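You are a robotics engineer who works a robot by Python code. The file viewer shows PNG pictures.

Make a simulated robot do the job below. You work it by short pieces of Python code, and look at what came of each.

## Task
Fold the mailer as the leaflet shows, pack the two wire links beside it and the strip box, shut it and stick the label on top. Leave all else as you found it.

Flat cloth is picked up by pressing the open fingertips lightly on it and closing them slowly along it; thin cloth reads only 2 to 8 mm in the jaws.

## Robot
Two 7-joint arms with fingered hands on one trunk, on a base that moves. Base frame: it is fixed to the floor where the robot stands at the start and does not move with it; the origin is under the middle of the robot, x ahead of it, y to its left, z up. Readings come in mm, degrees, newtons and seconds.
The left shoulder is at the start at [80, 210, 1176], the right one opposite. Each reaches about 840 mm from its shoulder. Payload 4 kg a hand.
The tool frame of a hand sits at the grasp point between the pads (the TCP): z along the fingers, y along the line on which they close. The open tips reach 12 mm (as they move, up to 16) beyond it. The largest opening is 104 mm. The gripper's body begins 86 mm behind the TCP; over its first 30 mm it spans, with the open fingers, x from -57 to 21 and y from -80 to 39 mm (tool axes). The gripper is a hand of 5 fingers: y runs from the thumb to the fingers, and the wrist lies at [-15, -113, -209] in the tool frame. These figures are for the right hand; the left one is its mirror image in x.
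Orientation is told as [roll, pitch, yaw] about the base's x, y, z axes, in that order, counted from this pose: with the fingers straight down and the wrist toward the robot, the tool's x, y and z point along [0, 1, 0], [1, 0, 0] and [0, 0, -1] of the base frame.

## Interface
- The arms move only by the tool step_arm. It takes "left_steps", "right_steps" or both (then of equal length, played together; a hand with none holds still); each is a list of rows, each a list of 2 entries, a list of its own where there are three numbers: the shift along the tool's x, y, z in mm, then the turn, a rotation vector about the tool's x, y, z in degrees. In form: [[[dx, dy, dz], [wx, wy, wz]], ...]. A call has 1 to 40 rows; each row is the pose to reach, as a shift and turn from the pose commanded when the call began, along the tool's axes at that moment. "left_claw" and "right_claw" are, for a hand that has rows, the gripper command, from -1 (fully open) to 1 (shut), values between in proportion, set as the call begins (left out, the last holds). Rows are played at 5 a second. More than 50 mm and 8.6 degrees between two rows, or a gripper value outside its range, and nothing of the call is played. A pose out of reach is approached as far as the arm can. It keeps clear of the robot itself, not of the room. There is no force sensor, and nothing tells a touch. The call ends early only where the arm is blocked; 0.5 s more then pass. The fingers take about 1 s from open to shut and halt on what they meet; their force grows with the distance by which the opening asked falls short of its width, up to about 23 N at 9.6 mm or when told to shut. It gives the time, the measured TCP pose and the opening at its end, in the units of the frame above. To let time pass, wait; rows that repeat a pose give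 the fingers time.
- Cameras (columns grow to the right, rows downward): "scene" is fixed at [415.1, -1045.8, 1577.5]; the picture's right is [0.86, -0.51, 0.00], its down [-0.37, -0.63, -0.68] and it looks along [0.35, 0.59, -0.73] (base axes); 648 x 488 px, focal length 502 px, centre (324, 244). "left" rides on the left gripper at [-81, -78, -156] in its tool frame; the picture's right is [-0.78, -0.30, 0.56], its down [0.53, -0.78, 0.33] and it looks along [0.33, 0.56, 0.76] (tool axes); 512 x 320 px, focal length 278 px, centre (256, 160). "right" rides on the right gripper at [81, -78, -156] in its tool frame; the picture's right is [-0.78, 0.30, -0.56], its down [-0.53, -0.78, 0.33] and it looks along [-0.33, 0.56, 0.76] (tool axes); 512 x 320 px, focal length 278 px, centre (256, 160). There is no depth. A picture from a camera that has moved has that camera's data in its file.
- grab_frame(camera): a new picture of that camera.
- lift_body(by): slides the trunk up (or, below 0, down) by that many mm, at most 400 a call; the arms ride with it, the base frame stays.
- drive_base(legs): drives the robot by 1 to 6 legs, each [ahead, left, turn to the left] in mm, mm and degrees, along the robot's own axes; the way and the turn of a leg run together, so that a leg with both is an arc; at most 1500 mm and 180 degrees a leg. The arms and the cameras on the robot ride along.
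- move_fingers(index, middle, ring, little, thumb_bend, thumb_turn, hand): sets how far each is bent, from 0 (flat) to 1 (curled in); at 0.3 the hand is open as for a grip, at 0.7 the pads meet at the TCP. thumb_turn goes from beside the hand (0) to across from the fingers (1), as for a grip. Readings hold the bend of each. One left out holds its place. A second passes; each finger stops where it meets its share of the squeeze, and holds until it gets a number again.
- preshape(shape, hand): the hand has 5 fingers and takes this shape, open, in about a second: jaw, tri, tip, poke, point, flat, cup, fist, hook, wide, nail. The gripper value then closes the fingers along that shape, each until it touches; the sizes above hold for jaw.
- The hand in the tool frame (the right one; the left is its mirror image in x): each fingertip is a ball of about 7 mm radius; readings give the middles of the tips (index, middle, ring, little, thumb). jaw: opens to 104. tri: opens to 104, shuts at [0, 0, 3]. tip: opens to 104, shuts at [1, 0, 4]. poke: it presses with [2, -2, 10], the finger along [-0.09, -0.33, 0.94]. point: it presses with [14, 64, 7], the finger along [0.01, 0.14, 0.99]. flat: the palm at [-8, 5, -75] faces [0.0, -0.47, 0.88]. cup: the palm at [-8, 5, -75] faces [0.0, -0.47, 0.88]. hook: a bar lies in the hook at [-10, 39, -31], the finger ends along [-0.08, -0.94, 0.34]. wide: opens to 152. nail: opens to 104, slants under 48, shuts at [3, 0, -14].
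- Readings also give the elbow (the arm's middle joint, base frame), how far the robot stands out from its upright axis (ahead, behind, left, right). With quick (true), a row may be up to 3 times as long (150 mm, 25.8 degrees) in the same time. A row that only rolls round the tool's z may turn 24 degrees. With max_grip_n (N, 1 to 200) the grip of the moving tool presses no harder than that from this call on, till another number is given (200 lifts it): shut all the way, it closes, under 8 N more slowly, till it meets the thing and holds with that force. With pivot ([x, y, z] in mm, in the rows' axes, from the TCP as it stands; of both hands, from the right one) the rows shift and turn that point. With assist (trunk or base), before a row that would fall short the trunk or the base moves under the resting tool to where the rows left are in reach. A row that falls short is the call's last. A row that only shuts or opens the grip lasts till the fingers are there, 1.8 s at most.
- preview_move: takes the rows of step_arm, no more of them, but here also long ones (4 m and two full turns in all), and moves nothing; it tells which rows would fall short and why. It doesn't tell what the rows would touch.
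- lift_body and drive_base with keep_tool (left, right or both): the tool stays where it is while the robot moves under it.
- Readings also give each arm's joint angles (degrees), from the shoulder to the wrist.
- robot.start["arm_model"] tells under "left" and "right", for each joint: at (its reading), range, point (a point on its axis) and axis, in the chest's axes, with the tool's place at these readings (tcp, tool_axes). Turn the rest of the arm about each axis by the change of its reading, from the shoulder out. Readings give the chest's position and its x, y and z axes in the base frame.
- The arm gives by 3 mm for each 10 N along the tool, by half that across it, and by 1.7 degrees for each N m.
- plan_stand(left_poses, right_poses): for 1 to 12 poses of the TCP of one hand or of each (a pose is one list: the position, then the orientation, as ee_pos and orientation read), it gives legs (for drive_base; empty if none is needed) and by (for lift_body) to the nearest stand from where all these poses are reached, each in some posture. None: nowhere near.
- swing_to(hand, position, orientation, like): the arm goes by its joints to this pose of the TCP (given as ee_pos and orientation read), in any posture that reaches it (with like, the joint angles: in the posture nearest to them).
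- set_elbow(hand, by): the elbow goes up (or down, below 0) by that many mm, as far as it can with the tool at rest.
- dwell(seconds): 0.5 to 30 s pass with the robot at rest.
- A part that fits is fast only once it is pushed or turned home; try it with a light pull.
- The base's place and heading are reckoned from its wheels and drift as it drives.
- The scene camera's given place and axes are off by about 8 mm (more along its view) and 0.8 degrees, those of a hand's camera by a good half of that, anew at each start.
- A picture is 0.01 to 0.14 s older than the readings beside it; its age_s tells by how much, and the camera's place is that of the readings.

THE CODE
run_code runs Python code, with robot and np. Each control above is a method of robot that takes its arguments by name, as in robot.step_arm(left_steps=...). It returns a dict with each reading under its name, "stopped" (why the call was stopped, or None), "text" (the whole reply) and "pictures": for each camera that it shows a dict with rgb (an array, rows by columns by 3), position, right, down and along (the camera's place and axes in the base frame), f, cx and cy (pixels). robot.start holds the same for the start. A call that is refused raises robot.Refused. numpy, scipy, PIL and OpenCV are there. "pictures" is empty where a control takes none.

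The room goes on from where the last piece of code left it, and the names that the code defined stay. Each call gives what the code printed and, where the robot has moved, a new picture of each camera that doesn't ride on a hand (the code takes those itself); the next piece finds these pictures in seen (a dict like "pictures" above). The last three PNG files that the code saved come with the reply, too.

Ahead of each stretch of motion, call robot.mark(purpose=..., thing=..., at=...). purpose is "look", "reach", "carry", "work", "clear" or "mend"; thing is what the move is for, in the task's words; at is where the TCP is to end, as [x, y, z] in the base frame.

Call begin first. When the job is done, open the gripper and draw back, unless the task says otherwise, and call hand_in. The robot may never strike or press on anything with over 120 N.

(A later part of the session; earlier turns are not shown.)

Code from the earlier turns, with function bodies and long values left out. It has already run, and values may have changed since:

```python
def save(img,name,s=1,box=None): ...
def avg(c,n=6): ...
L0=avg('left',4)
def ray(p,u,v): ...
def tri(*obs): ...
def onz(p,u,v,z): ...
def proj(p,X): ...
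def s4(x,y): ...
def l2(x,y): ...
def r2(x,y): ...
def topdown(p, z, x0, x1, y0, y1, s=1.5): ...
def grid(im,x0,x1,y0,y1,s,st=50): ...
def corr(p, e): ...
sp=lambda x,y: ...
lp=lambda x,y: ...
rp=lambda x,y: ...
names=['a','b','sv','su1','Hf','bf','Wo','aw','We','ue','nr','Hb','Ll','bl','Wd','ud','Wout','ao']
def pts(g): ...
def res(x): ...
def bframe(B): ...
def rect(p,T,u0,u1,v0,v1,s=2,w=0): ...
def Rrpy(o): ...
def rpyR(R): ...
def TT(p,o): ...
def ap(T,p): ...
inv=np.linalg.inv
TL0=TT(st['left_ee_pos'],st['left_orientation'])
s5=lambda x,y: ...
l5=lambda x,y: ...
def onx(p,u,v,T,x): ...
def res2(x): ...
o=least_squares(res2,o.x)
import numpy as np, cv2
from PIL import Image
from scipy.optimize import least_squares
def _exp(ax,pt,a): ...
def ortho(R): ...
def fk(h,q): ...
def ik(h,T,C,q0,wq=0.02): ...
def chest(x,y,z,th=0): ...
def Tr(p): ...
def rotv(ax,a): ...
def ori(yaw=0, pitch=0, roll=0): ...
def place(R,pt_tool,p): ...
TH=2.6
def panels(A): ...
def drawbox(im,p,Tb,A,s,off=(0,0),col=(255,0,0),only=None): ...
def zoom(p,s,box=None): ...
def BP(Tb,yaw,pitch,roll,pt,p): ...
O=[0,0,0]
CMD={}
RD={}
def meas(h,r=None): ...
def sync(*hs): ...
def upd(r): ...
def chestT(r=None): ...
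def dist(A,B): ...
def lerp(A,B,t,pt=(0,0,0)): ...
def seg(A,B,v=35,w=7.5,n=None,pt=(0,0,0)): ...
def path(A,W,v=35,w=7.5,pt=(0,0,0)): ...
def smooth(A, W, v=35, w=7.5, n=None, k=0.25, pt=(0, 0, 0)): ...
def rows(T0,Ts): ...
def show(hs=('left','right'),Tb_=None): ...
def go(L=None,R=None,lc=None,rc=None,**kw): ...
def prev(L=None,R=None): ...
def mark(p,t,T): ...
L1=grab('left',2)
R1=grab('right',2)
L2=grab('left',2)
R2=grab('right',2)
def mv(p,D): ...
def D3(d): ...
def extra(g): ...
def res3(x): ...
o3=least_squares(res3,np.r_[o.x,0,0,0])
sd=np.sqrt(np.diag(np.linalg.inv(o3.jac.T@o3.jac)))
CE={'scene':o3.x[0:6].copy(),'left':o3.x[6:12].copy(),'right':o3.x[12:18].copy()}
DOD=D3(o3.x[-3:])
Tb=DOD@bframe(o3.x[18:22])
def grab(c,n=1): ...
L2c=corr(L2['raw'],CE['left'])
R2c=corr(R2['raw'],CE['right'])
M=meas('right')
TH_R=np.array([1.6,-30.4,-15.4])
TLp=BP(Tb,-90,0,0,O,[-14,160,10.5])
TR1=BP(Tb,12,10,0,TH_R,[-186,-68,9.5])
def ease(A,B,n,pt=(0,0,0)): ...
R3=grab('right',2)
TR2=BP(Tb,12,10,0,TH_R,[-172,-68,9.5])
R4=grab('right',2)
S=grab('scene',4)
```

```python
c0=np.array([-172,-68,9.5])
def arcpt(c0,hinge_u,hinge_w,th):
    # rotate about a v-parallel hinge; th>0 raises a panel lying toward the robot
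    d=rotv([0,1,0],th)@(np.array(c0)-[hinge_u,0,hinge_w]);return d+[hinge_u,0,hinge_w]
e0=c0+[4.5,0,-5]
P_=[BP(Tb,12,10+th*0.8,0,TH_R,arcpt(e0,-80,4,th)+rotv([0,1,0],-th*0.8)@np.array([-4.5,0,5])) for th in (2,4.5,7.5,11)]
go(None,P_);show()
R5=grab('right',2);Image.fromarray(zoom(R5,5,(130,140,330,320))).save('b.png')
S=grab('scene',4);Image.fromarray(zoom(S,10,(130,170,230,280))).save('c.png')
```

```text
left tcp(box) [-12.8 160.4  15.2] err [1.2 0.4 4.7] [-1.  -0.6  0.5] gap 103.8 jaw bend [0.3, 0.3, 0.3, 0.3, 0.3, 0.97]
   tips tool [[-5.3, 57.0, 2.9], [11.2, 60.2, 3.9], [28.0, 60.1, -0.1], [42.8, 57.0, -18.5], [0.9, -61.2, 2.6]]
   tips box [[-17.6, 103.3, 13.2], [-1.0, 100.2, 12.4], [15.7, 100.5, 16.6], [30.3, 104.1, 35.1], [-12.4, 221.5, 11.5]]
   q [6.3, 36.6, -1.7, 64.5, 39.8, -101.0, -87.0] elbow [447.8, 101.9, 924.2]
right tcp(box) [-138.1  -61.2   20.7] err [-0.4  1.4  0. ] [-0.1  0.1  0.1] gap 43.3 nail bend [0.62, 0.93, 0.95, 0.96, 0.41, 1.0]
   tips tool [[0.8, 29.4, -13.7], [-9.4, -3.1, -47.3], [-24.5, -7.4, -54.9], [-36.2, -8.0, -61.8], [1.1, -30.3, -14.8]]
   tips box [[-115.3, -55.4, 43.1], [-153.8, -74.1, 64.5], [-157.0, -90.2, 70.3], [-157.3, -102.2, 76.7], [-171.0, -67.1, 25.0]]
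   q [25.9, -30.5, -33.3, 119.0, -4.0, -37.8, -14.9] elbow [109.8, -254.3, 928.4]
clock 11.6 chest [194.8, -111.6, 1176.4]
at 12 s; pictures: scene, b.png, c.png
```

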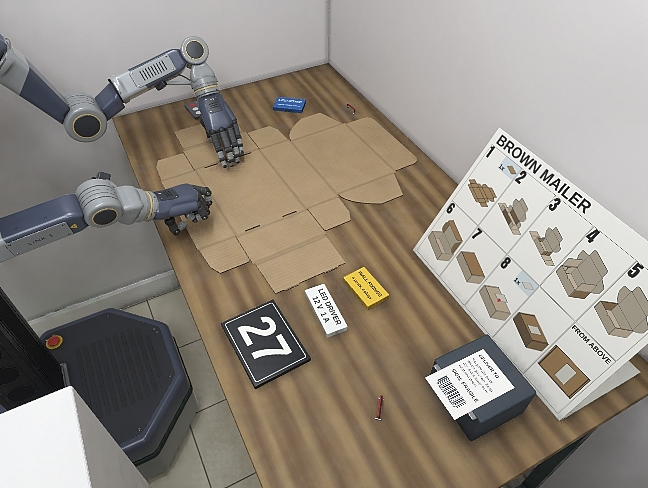

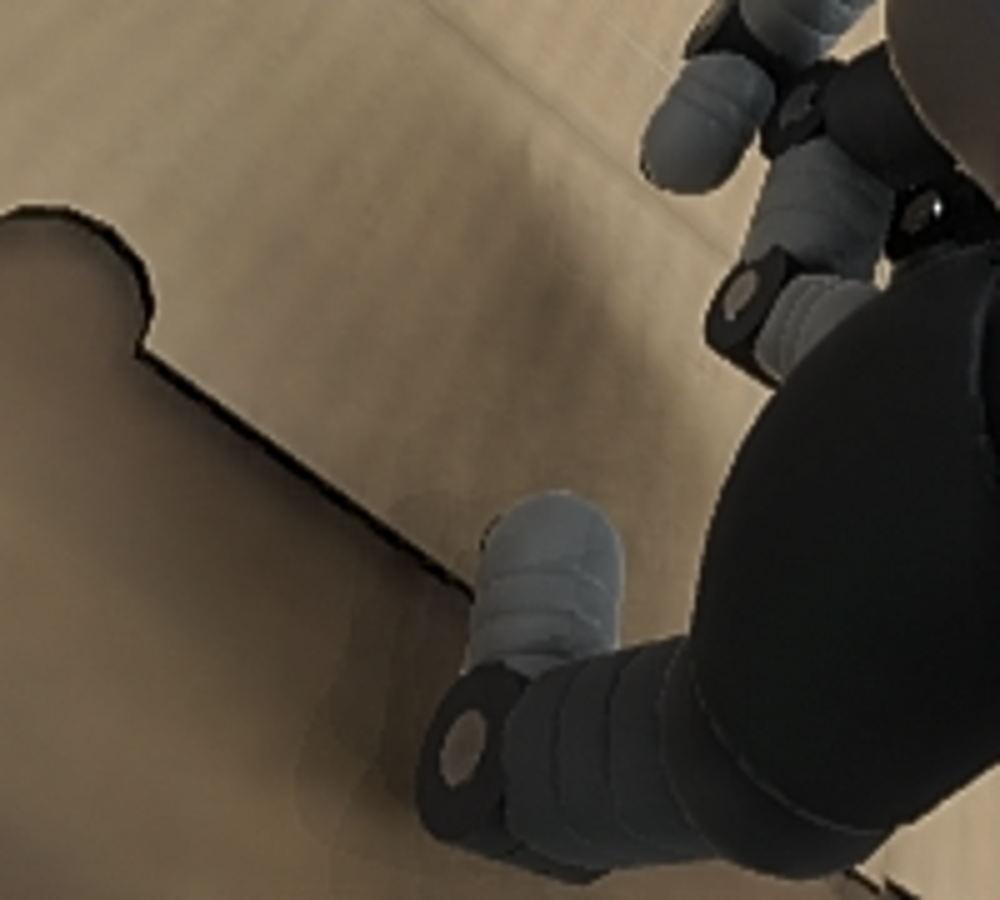

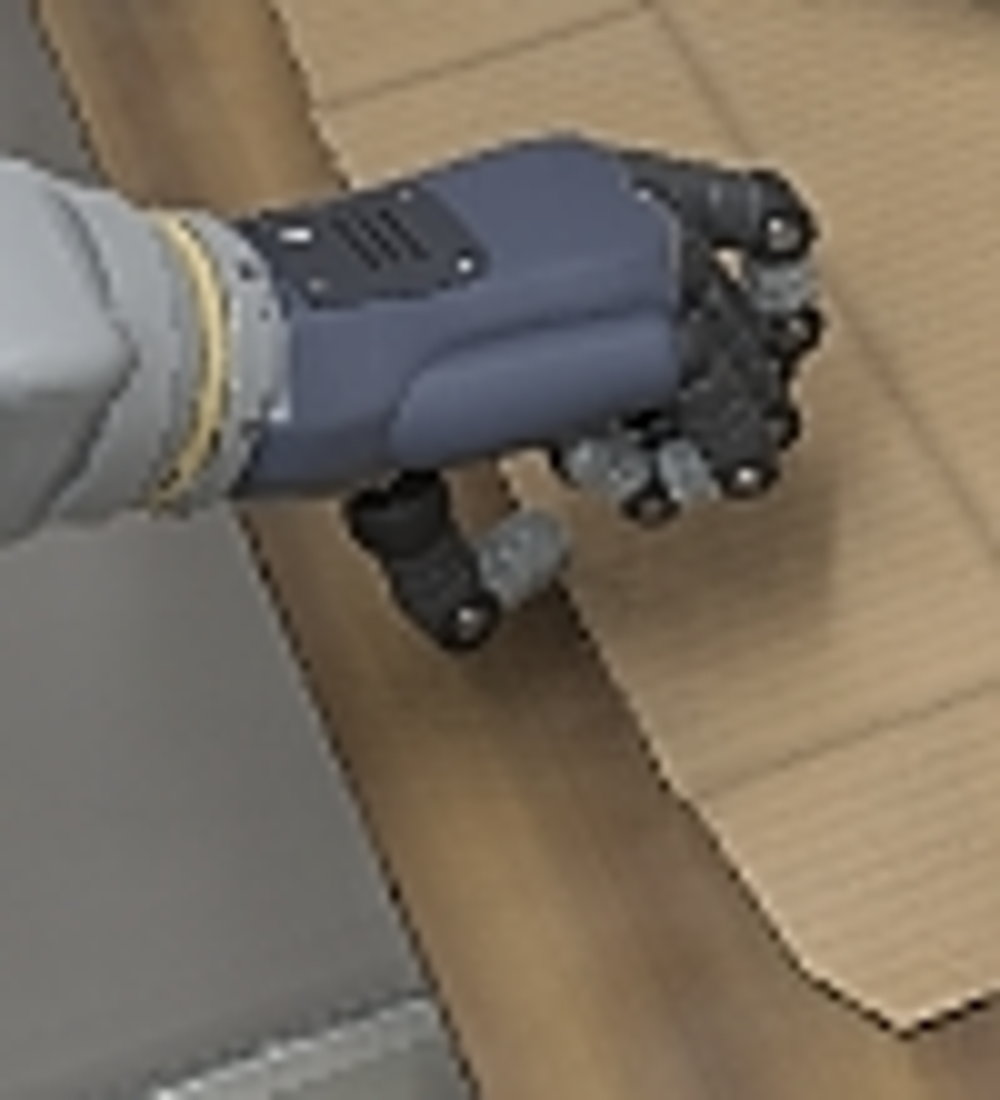

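```python
iTb=inv(Tb)
for nm,p,ptsx in[('R3',R3,[(194,202),(530,490),(632,573),(693,627)]),('R4',R4,[(202,266),(512,513),(626,604),(672,640)]),('R5',R5,[(146,344),(473,593)])]:
    for w in(2.6,5.6):
        print(nm,w,[ap(iTb,onz(p,130+x/5,140+y/5,Tb[2,3]+w)).round(1)[:2].tolist() for x,y in ptsx])
print('cam',ap(iTb,R4['position']))
im=zoom(R5,8,(200,150,290,300));M=meas('right')
for t in RD['r']['right_fingertips']:
    X=ap(M,t);uv=(proj(R5,X)-[200,150])*8;r=7*278*8/((X-R5['position'])@R5['along'])
    cv2.circle(im,tuple(uv.astype(int)),int(r),(255,0,0),1)
im=(255*(im/255.)**0.6).astype(np.uint8)
Image.fromarray(im).save('a.png')
L3=grab('left',3);im=zoom(L3,3);M=meas('left')
for t in RD['r']['left_fingertips']:
    X=ap(M,t);uv=(proj(L3,X))*3;r=7*278*3/((X-L3['position'])@L3['along'])
    cv2.circle(im,tuple(uv.astype(int)),int(r),(255,0,0),1)
Image.fromarray(im).save('b.png')
Image.fromarray(drawbox(zoom(S,4,(140,90,430,310)),S,Tb,{},4,(140,90))).save('c.png')
```

```text
R3 2.6 [[-173.4, -11.3], [-173.4, -63.8], [-172.9, -80.9], [-173.1, -91.7]]
R3 5.6 [[-175.4, -11.2], [-175.4, -62.5], [-174.9, -79.3], [-175.1, -89.8]]
R4 2.6 [[-167.7, -18.2], [-166.2, -64.3], [-165.7, -83.0], [-165.3, -90.7]]
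R4 5.6 [[-169.6, -17.9], [-168.1, -63.1], [-167.6, -81.3], [-167.2, -88.9]]
R5 2.6 [[-163.3, -18.7], [-162.2, -69.1]]
R5 5.6 [[-165.5, -18.6], [-164.5, -67.9]]
cam [-252.14   -8.19  139.86]
at 12 s; pictures: a.png, b.png, c.png
```

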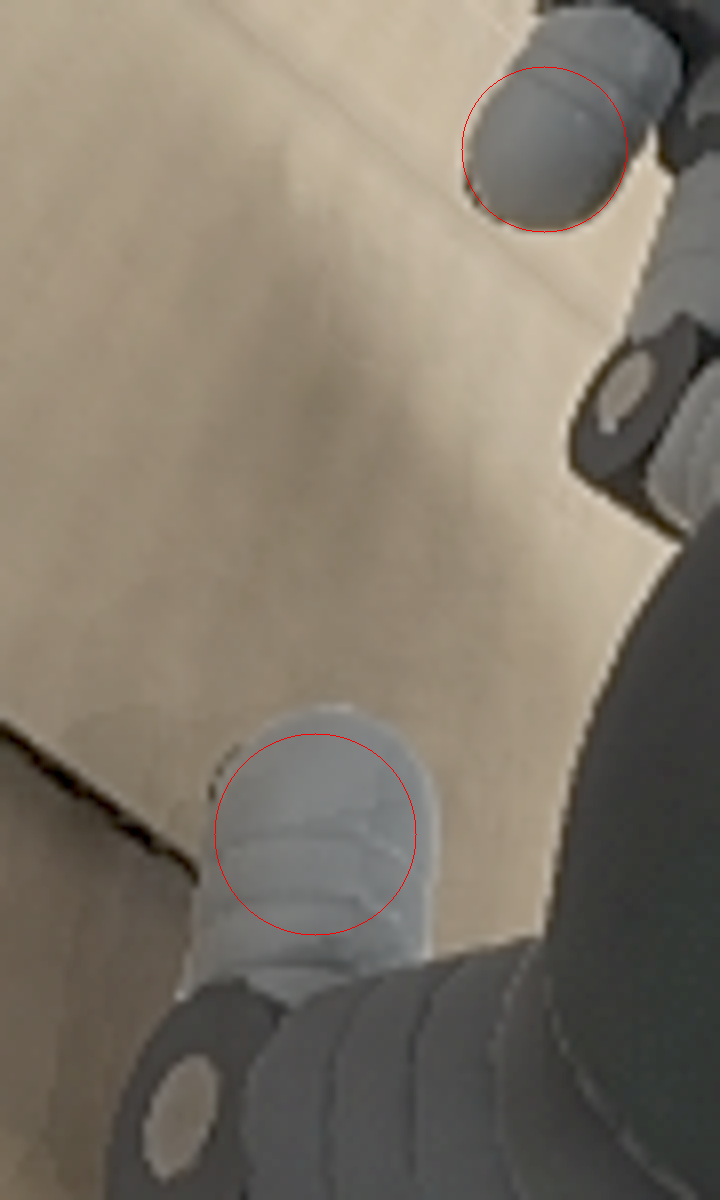

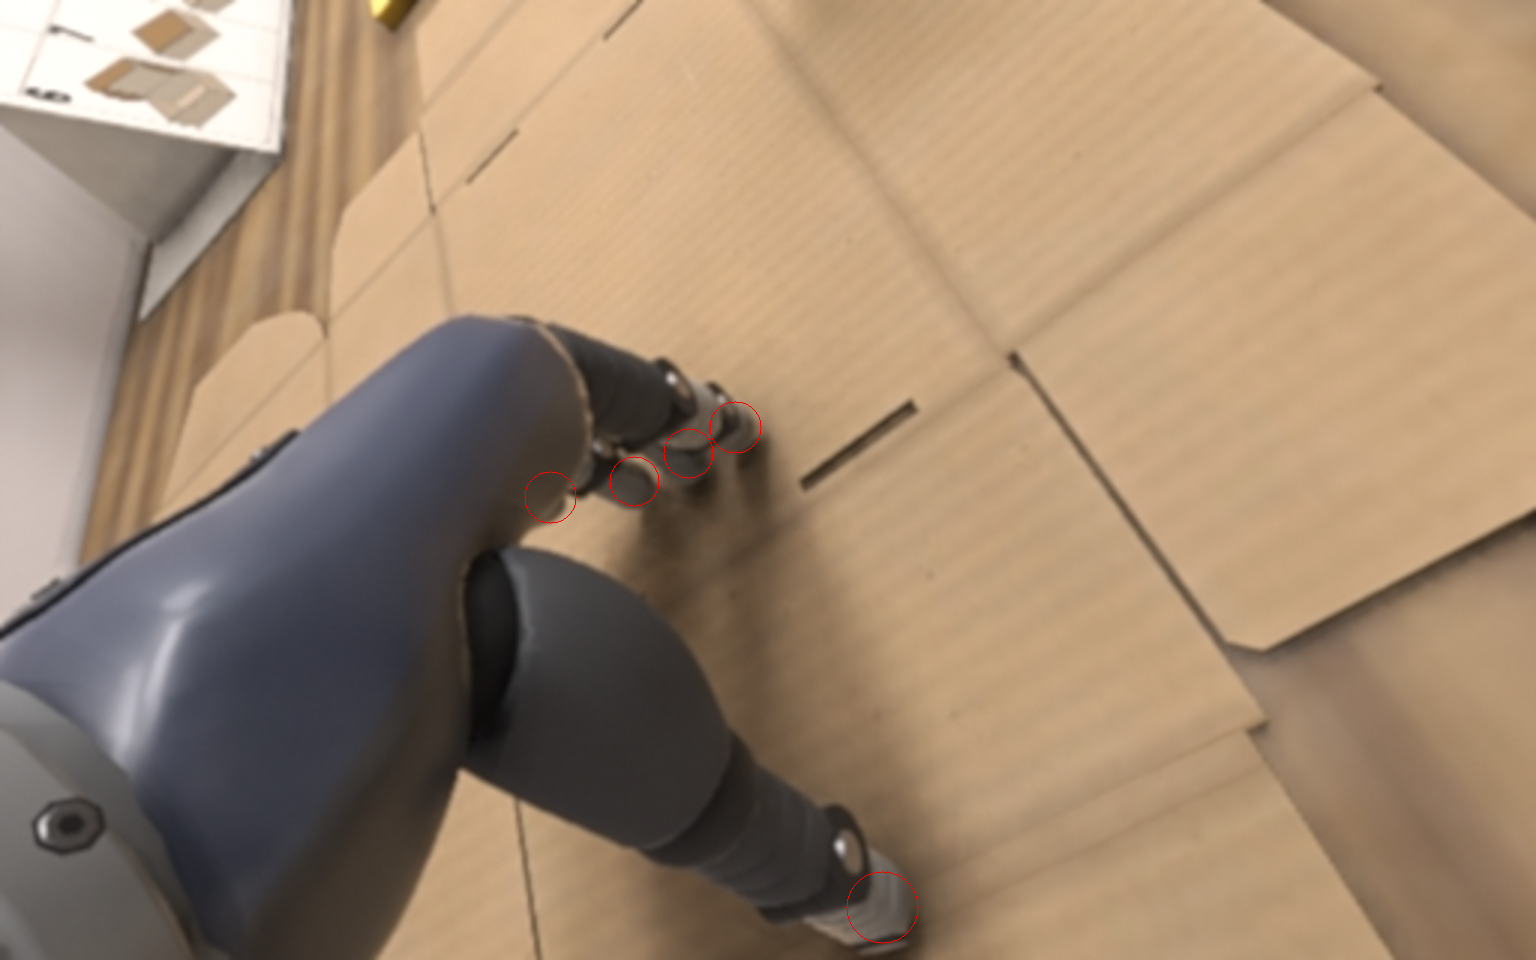

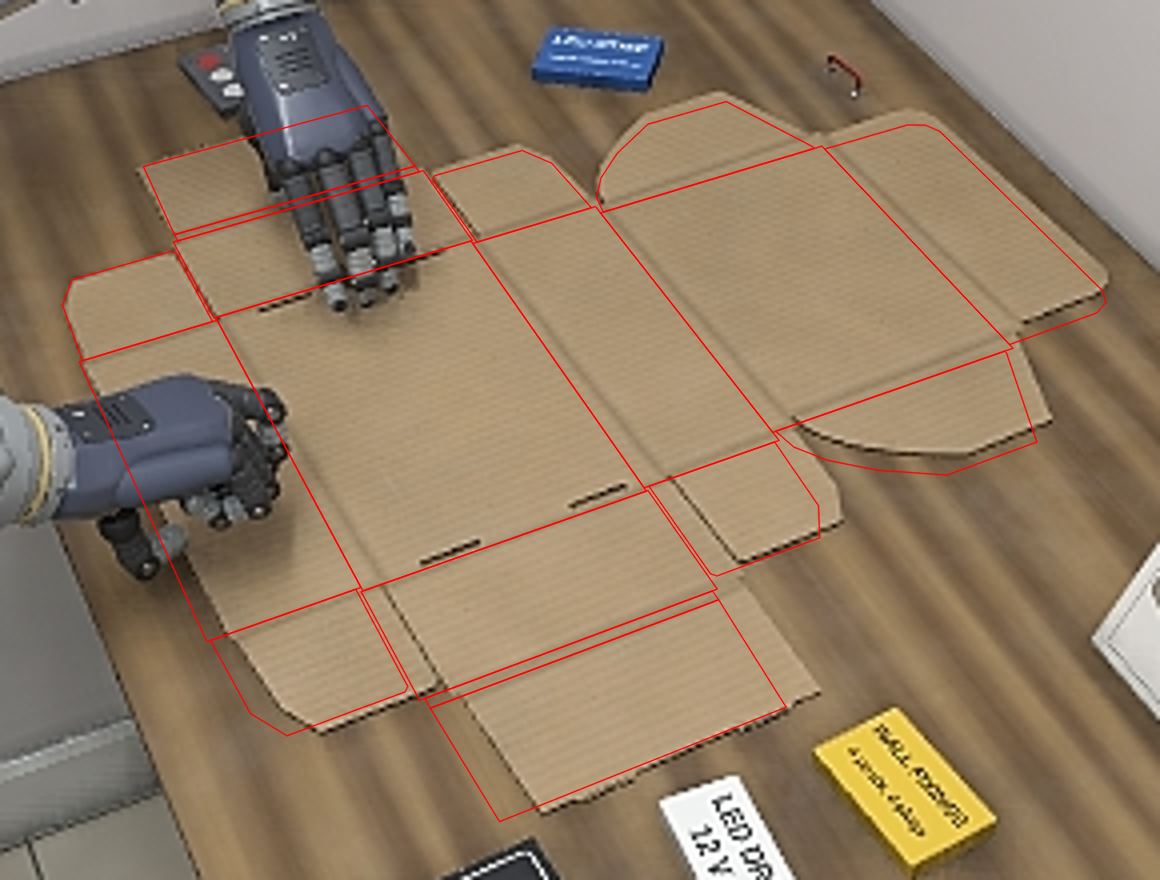

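```python
lib3=r'''
def fitbox(Tb_,A,obs,free,pose=True,prior=30,verbose=True):
    # obs: (picture, panel, (u,v) on the flat blank, px, py[, w])
    def mk(x):
        T=Tb_@chest(x[0],x[1],0,x[2]) if pose else Tb_
        B=dict(A);B.update({k:x[3+i] for i,k in enumerate(free)});return T,B
    x0=np.r_[0,0,0,[A.get(k,0) for k in free]]
    def f(x):
        T,B=mk(x);Pn=panels(B);r=[]
        for ob in obs:
            p,n,uv,a,b=ob[:5];w=ob[5] if len(ob)>5 else 0
            r+=list(proj(p,ap(T@Pn[n][0],[uv[0],uv[1],w]))-[a,b])
        return np.r_[r,(x-x0)/np.r_[100,100,30,[prior]*len(free)]]
    s=least_squares(f,x0,loss='soft_l1')
    T,B=mk(s.x)
    if verbose: print('shift',s.x[:3].round(2),{k:round(float(B[k]),1) for k in free},'res',s.fun[:2*len(obs)].round(1))
    return T,B
def ov(p,s,box=None,name='a.png',A_=None,Tb_=None,gamma=1,only=None):
    im=zoom(p,s,box)
    if gamma!=1: im=(255*(im/255.)**gamma).astype(np.uint8)
    if A_ is not None: drawbox(im,p,Tb if Tb_ is None else Tb_,A_,s,box[:2] if box else (0,0),only=only)
    Image.fromarray(im).save(name)
'''
open('lib3.py','w').write(lib3);exec(lib3)
TbOrig=Tb.copy()
def ob(p,s,off,L): return [(p,n,uv,off[0]+x/s,off[1]+y/s,1.3) for n,uv,x,y in L]
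obs=ob(S,4,(140,90),[('base',(-45.7,-127),450,551),('base',(45.7,-127),598,496),('base',(-45.7,127),285,303),('iR',(-80.5,-314),541,812),('iR',(80.5,-314),821,692),('dR',(311,-201),1052,421),('dL',(311,201),721,93),('iL',(-80.5,314),137,170),('eFR',(-157,-212),322,733)])
obs+=ob(L3,3,(0,0),[('base',(-45.7,127),860,446),('base',(45.7,-127),493,156),('oL',(-88.5,221),1266,720),('F',(-174.5,130.7),1381,86)])
obs+=ob(R5,5,(130,140),[('F',(-174.5,-11.2),146,344)])
Tb,A=fitbox(TbOrig,{},obs,['F'])
print(inv(TbOrig)@Tb)
ov(S,4,(140,90,430,310),'c.png',A)
```

```text
shift [ 8.2  -0.72  2.21] {'F': 1.9} res [ 0.4  0.5 -0.1  0.3  0.5  0.1  0.1 -0.2 -0.8 -0.4 -0.5 -0.2 -0.1 -0.3  0.6 -0.4 -0.3 -1.1 -0.7  1.9  0.2  0.5 -0.2 -1.1  0.4 -0.2 -0.2  0.3]
[[ 1.   -0.04  0.    8.2 ]
 [ 0.04  1.    0.   -0.72]
 [ 0.    0.    1.    0.  ]
 [ 0.    0.    0.    1.  ]]
at 12 s; pictures: c.png
```

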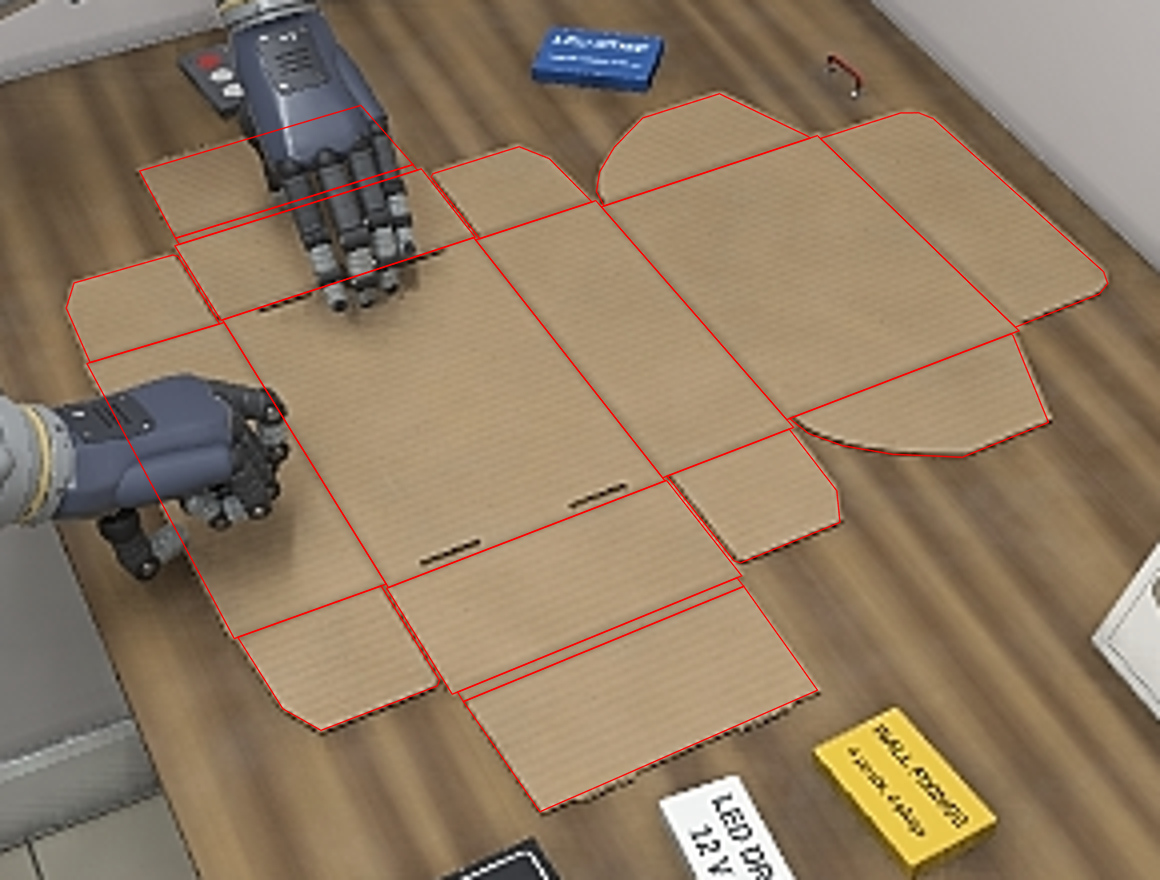

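```python
for x,y in[(140+165/4,90+790/4),(140+55/4,90+530/4),(262,487),(112,118)]:
    print('edge',ap(inv(TbOrig),onz(S,x,y,Tb[2,3])))
TbN=TbOrig@Tr([-88,4,0])
TL=Tr([0,0,2])@TbN@inv(Tb)@CMD['left']
L0_=Tr([0,0,2])@CMD['left']
n=12
Lp=[lerp(L0_,TL,0.5-0.5*np.cos(np.pi*(i+1)/n)) for i in range(n)]
W=[BP(TbOrig,16,28,0,TH_R,[-235,-72,34]),BP(TbOrig,20,38,0,TH_R,[-292,-80,22]),BP(TbOrig,20,40,0,TH_R,[-290,-80,-14])]
Rp=smooth(CMD['right'],W,n=n,pt=TH_R)
print(len(Rp));prev(Lp,Rp)
mark('work','mailer',TL)
go(Lp,Rp);Tb=TbN.copy();show()
S=grab('scene',3);ov(S,4,(100,90,430,330),'c.png',{})
R6=grab('right',2);ov(R6,2.5,None,'b.png',{})
```

```text
edge [-222.92 -216.46    0.  ]
edge [-224.73   -7.04    0.  ]
edge [-224.13 -641.69    0.  ]
edge [-222.61  461.78    0.  ]
12
left every row is in reach
left fingertips at the last pose, as now bent (base frame): [[617.0, -53.0, 787.0], [634.0, -56.0, 786.0], [651.0, -58.0, 790.0], [666.0, -57.0, 809.0], [635.0, 64.0, 788.0]]
right every row is in reach
right fingertips at the last pose, as now bent (base frame): [[472.0, -217.0, 800.0], [431.0, -240.0, 804.0], [428.0, -257.0, 808.0], [426.0, -269.0, 813.0], [429.0, -230.0, 763.0]]
left tcp(box) [-14.  163.2  16.7] err [2.  1.7 4.2] [-0.6 -0.5  0.2] gap 103.8 jaw bend [0.3, 0.3, 0.3, 0.3, 0.3, 0.97]
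   tips tool [[-5.3, 57.0, 2.9], [11.2, 60.2, 3.9], [28.0, 60.1, -0.1], [42.8, 57.0, -18.5], [0.9, -61.2, 2.6]]
   tips box [[-21.2, 106.4, 14.3], [-4.8, 102.6, 13.5], [11.9, 102.2, 17.6], [26.7, 104.9, 36.1], [-10.9, 224.3, 13.4]]
   q [8.6, 21.7, -1.8, 86.4, 40.5, -109.2, -85.9] elbow [376.9, 102.3, 890.2]
right tcp(box) [-170.6  -72.4   -6.6] err [-0.4  1.7 -0.4] [-0.   0.1  0.2] gap 44.2 nail bend [0.62, 0.93, 0.95, 0.96, 0.4, 1.0]
   tips tool [[0.8, 29.4, -13.7], [-9.4, -3.1, -47.3], [-24.5, -7.4, -54.9], [-36.2, -8.0, -61.8], [1.1, -30.3, -14.8]]
   tips box [[-158.0, -66.9, 22.7], [-198.1, -92.6, 27.7], [-200.6, -109.6, 30.7], [-201.1, -122.2, 35.6], [-201.7, -82.7, -14.7]]
   q [-21.3, -54.1, -6.4, 108.3, 15.4, 23.8, -18.1] elbow [17.7, -409.2, 1014.0]
clock 14.6 chest [194.6, -113.8, 1177.1]
at 15 s; pictures: scene, c.png, b.png
```

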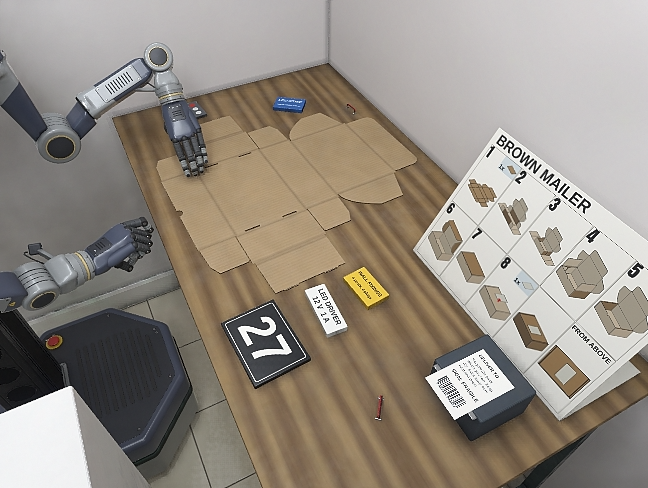

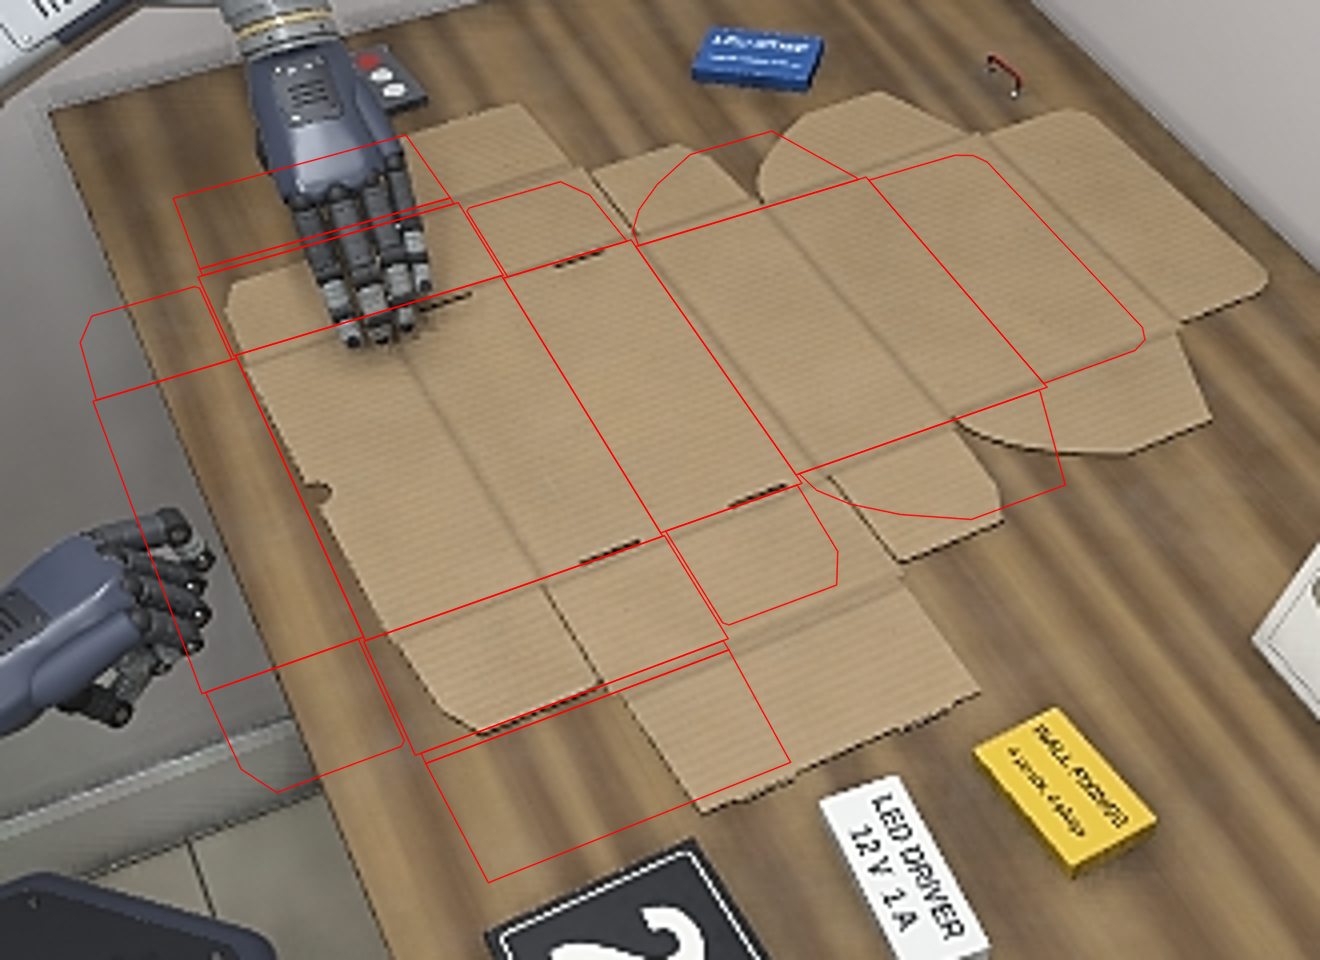

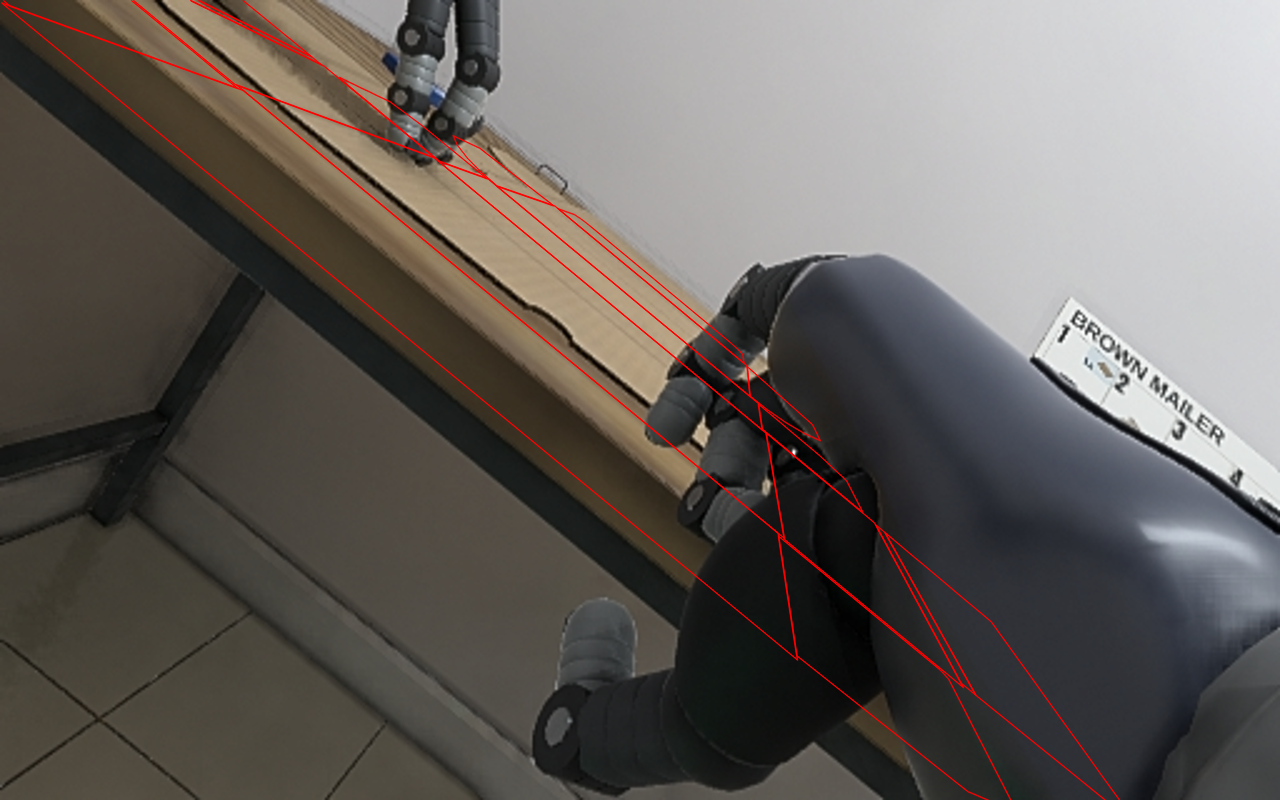

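```python
Tb=TbOrig@chest(8.2,-0.72,0,2.21)
R6=grab('right',6)
box=(120,0,250,90);s=10
im=zoom(R6,s,box);M=meas('left')
for t in RD['r']['left_fingertips']:
    X=ap(M,t);uv=(proj(R6,X)-box[:2])*s;r=7*278*s/((X-R6['position'])@R6['along'])
    cv2.circle(im,tuple(uv.astype(int)),int(r),(255,0,0),1)
    X[2]=Tb[2,3]+2.6;cv2.circle(im,tuple(((proj(R6,X)-box[:2])*s).astype(int)),3,(0,255,0),-1)
Image.fromarray(im).save('a.png')
ov(R6,2.5,None,'b.png',{})
L4=grab('left',3);ov(L4,2.5,None,'c.png',{})
show(['left'])
```

```text
left tcp(box) [-103.6  172.    16.7] err [2.1 1.7 4.2] [-0.6 -0.5  0.2] gap 103.8 jaw bend [0.3, 0.3, 0.3, 0.3, 0.3, 0.97]
   tips tool [[-5.3, 57.0, 2.9], [11.2, 60.2, 3.9], [28.0, 60.1, -0.1], [42.8, 57.0, -18.5], [0.9, -61.2, 2.6]]
   tips box [[-113.1, 115.5, 14.3], [-96.8, 111.1, 13.5], [-80.1, 110.0, 17.6], [-65.3, 112.3, 36.1], [-98.2, 233.0, 13.4]]
   q [8.6, 21.7, -1.8, 86.4, 40.5, -109.2, -85.9] elbow [376.9, 102.3, 890.2]
clock 14.6 chest [194.6, -113.8, 1177.1]
at 15 s; pictures: a.png, b.png, c.png
```

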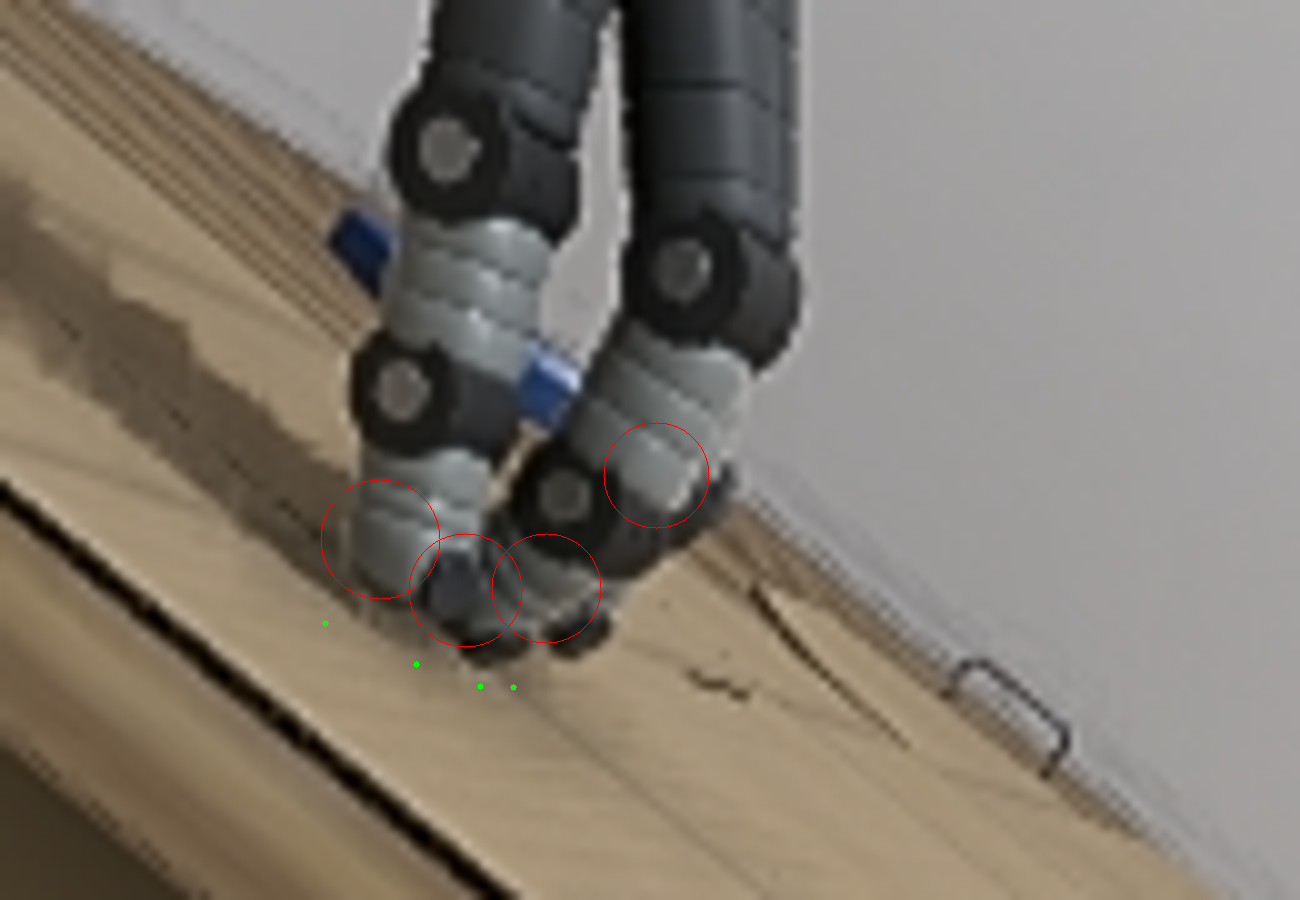

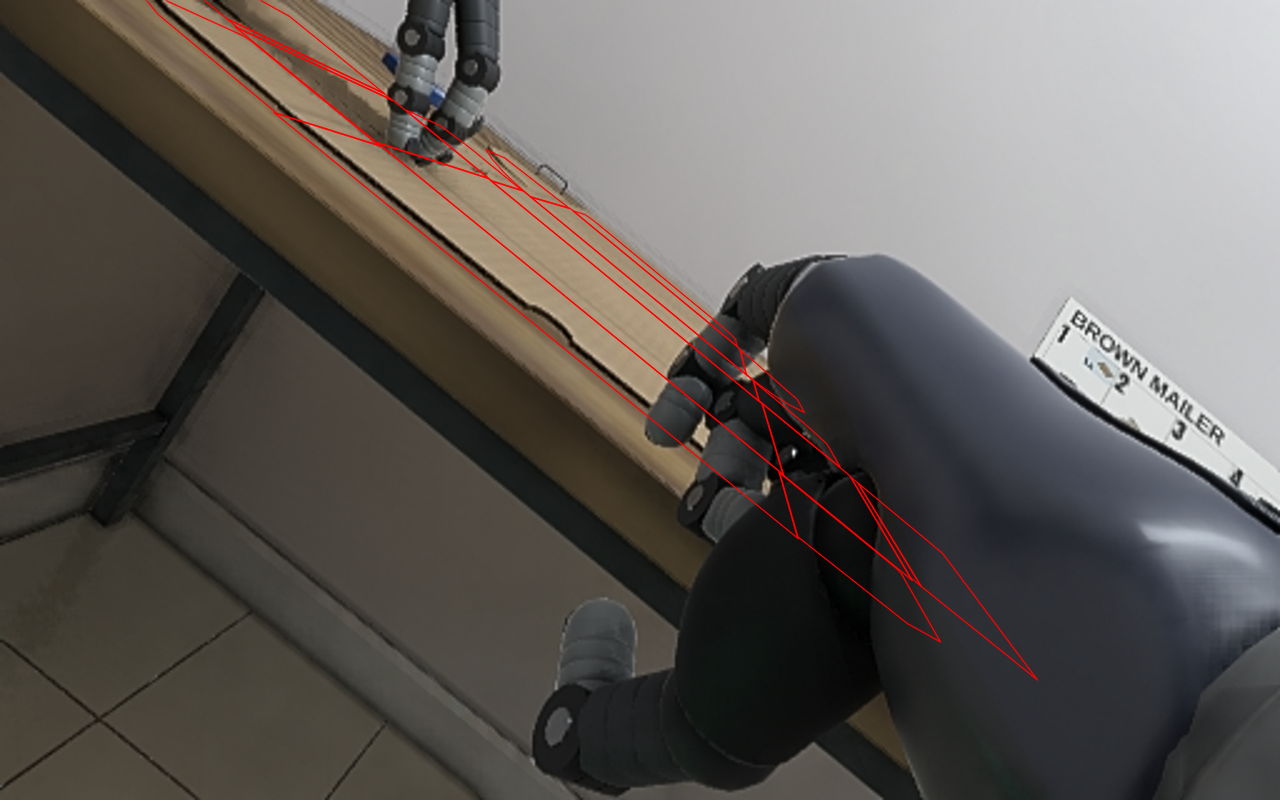

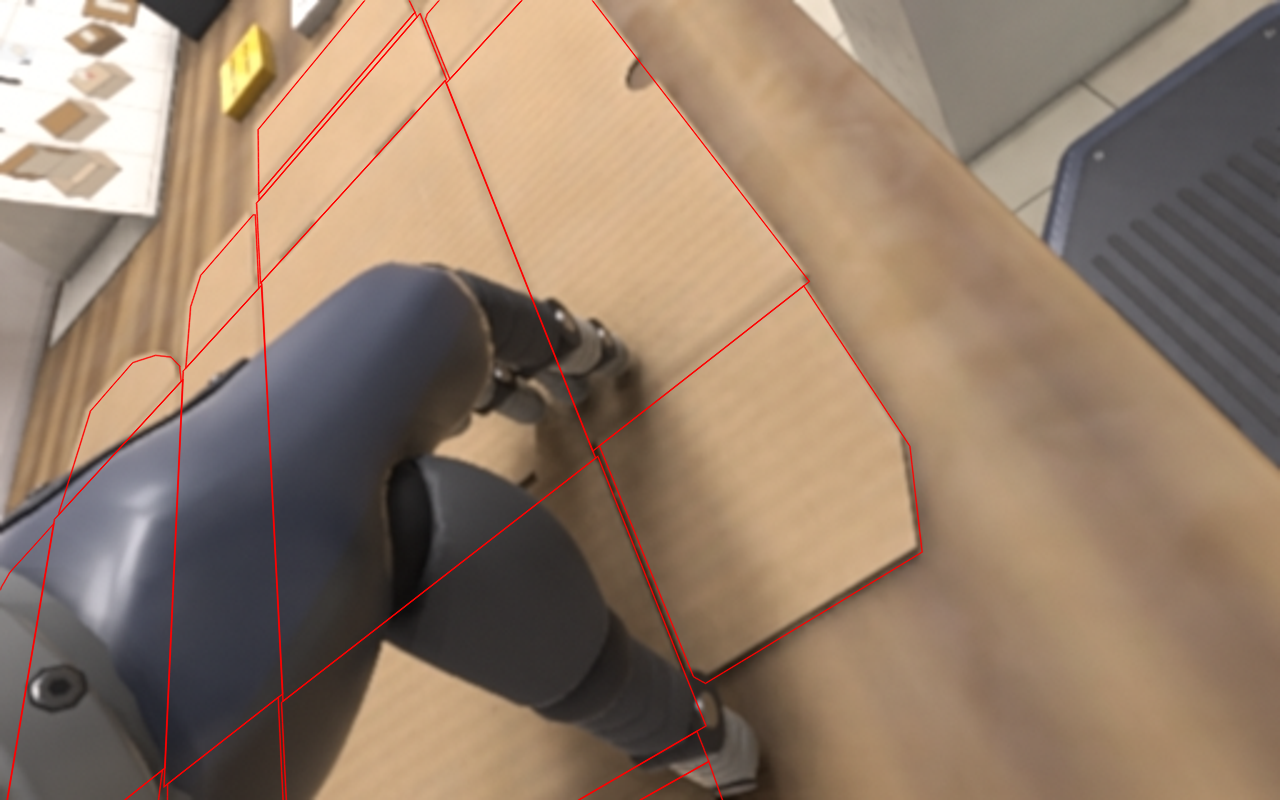

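```python
ZT=780.0
def res4(x):
    r=list(res3(x[:-3]));r.append((x[21]-(ZT+TH))/0.15)
    T=D3(x[-6:-3])@bframe(x[18:22])@chest(x[-3],x[-2],0,x[-1])
    cams={'scene':x[0:6],'left':x[6:12],'right':x[12:18]}
    def cam(p,c):
        q=corr(p['raw'],cams[c]);return mv(q,D3(x[-6:-3])) if c=='scene' else q
    for p,c,L,s,off in[(S,'scene',[((-45.7,-127),450,551),((45.7,-127),598,496),((-45.7,127),285,303),((-80.5,-314),541,812),((80.5,-314),821,692),((311,-201),1052,421),((311,201),721,93)],4,(140,90)),
        (L3,'left',[((-45.7,127),860,446),((45.7,-127),493,156),((-88.5,221),1266,720),((-174.5,130.7),1381,86)],3,(0,0)),
        (R6,'right',[((-174.5,11.2),531,306),((-174.5,-11.2),571,341)],2.5,(0,0))]:
        for uv,a,b in L: r+=list((proj(cam(p,c),ap(T,[*uv,0]))-[off[0]+a/s,off[1]+b/s])/1.0)
    return np.array(r)
o4=least_squares(res4,np.r_[o3.x,8.2,-0.7,2.2])
print(o4.x[:18].reshape(3,6),o4.x[18:22],o4.x[-6:]);print({k:float(v) for k,v in zip(names,o4.x[22:].round(1))},o4.fun[-27:],o3.cost,o4.cost)
CE={'scene':o4.x[0:6].copy(),'left':o4.x[6:12].copy(),'right':o4.x[12:18].copy()}
DOD=D3(o4.x[-6:-3]);TbOrig=DOD@bframe(o4.x[18:22]);TbOrig[2,3]=ZT;Tb=TbOrig@chest(o4.x[-3],o4.x[-2],0,o4.x[-1])
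def rec(p,c):
    q=corr(p['raw'],CE[c]);q=mv(q,DOD) if c=='scene' else q;q['raw']=p['raw'];return q
R6=rec(R6,'right');L4=rec(L4,'left');S=rec(S,'scene')
print('cabinet floor corner',onz(L4,965/2.5,162/2.5,0),onz(L4,1188/2.5,3/2.5,0))
M=meas('right')
for x in(3,5,7): print('R nail corner x',x,onx(R6,200+213/8,150+795/8,M,x),onx(R6,200+238/8,150+748/8,M,x))
print('R IP',onx(R6,200+182/8,150+1115/8,M,10),'tipvis',onx(R6,200+325/8,150+820/8,M,1.1))
Lc=corr(L0,CE['left'])
for x in(3,4,5): print('L nail',x,onx(Lc,130+778/5,90+1128/5,TL0,x),onx(Lc,130+857/5,90+1112/5,TL0,-x))
print('L IP',onx(Lc,130+765/5,90+965/5,TL0,-10))
ov(R6,2.5,None,'b.png',{})
S=grab('scene',8);ov(S,12,(100,200,170,290),'c.png',gamma=0.7)
ov(R6,12,(205,230,275,320),'a.png',gamma=0.6)
```

```text
[[-0.53  0.21 -0.04  0.96 -1.62 -4.42]
 [-0.46  0.03  0.   -1.03  0.24 -3.47]
 [-0.39  0.44 -0.22  4.37 -0.95  6.87]] [ 721.53 -168.35   -3.4   782.46] [ 0.71  0.71  0.    8.34 -1.12  2.32]
{'a': 88.1, 'b': 130.9, 'sv': 126.8, 'su1': 45.7, 'Hf': 86.1, 'bf': 130.3, 'Wo': 313.6, 'aw': 80.0, 'We': 213.0, 'ue': 89.0, 'nr': 11.1, 'Hb': 88.9, 'Ll': 169.0, 'bl': 117.1, 'Wd': 200.7, 'ud': 310.2, 'Wout': 220.7, 'ao': 88.5} [-0.94  0.59  0.65  0.17  0.34  0.37  0.09  0.62  0.14 -0.11 -0.29  0.16 -0.28  0.03 -0.43 -1.17  1.07 -0.06 -0.03 -0.04 -1.74  1.    1.08 -2.27  0.32 -0.12
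  1.02] 57.023808329589166 76.83519418257458
cabinet floor corner [ 281.19 -606.84    0.  ] [ -43.06 -579.91    0.  ]
R nail corner x 3 [  3.   -25.77  -1.94] [  3.   -22.2   -3.22]
R nail corner x 5 [  5.   -27.02  -6.18] [  5.   -23.54  -7.42]
R nail corner x 7 [  7.   -28.26 -10.42] [  7.   -24.89 -11.62]
R IP [ 10.   -50.6  -27.91] tipvis [  1.1  -27.97 -16.4 ]
L nail 3 [  3.   -66.33  -3.8 ] [ -3.   -67.28   4.22]
L nail 4 [  4.   -66.19  -1.98] [ -4.   -67.43   2.17]
L nail 5 [  5.   -66.04  -0.17] [ -5.   -67.57   0.11]
L IP [-10.   -53.25 -19.12]
at 15 s; pictures: b.png, c.png, a.png
```

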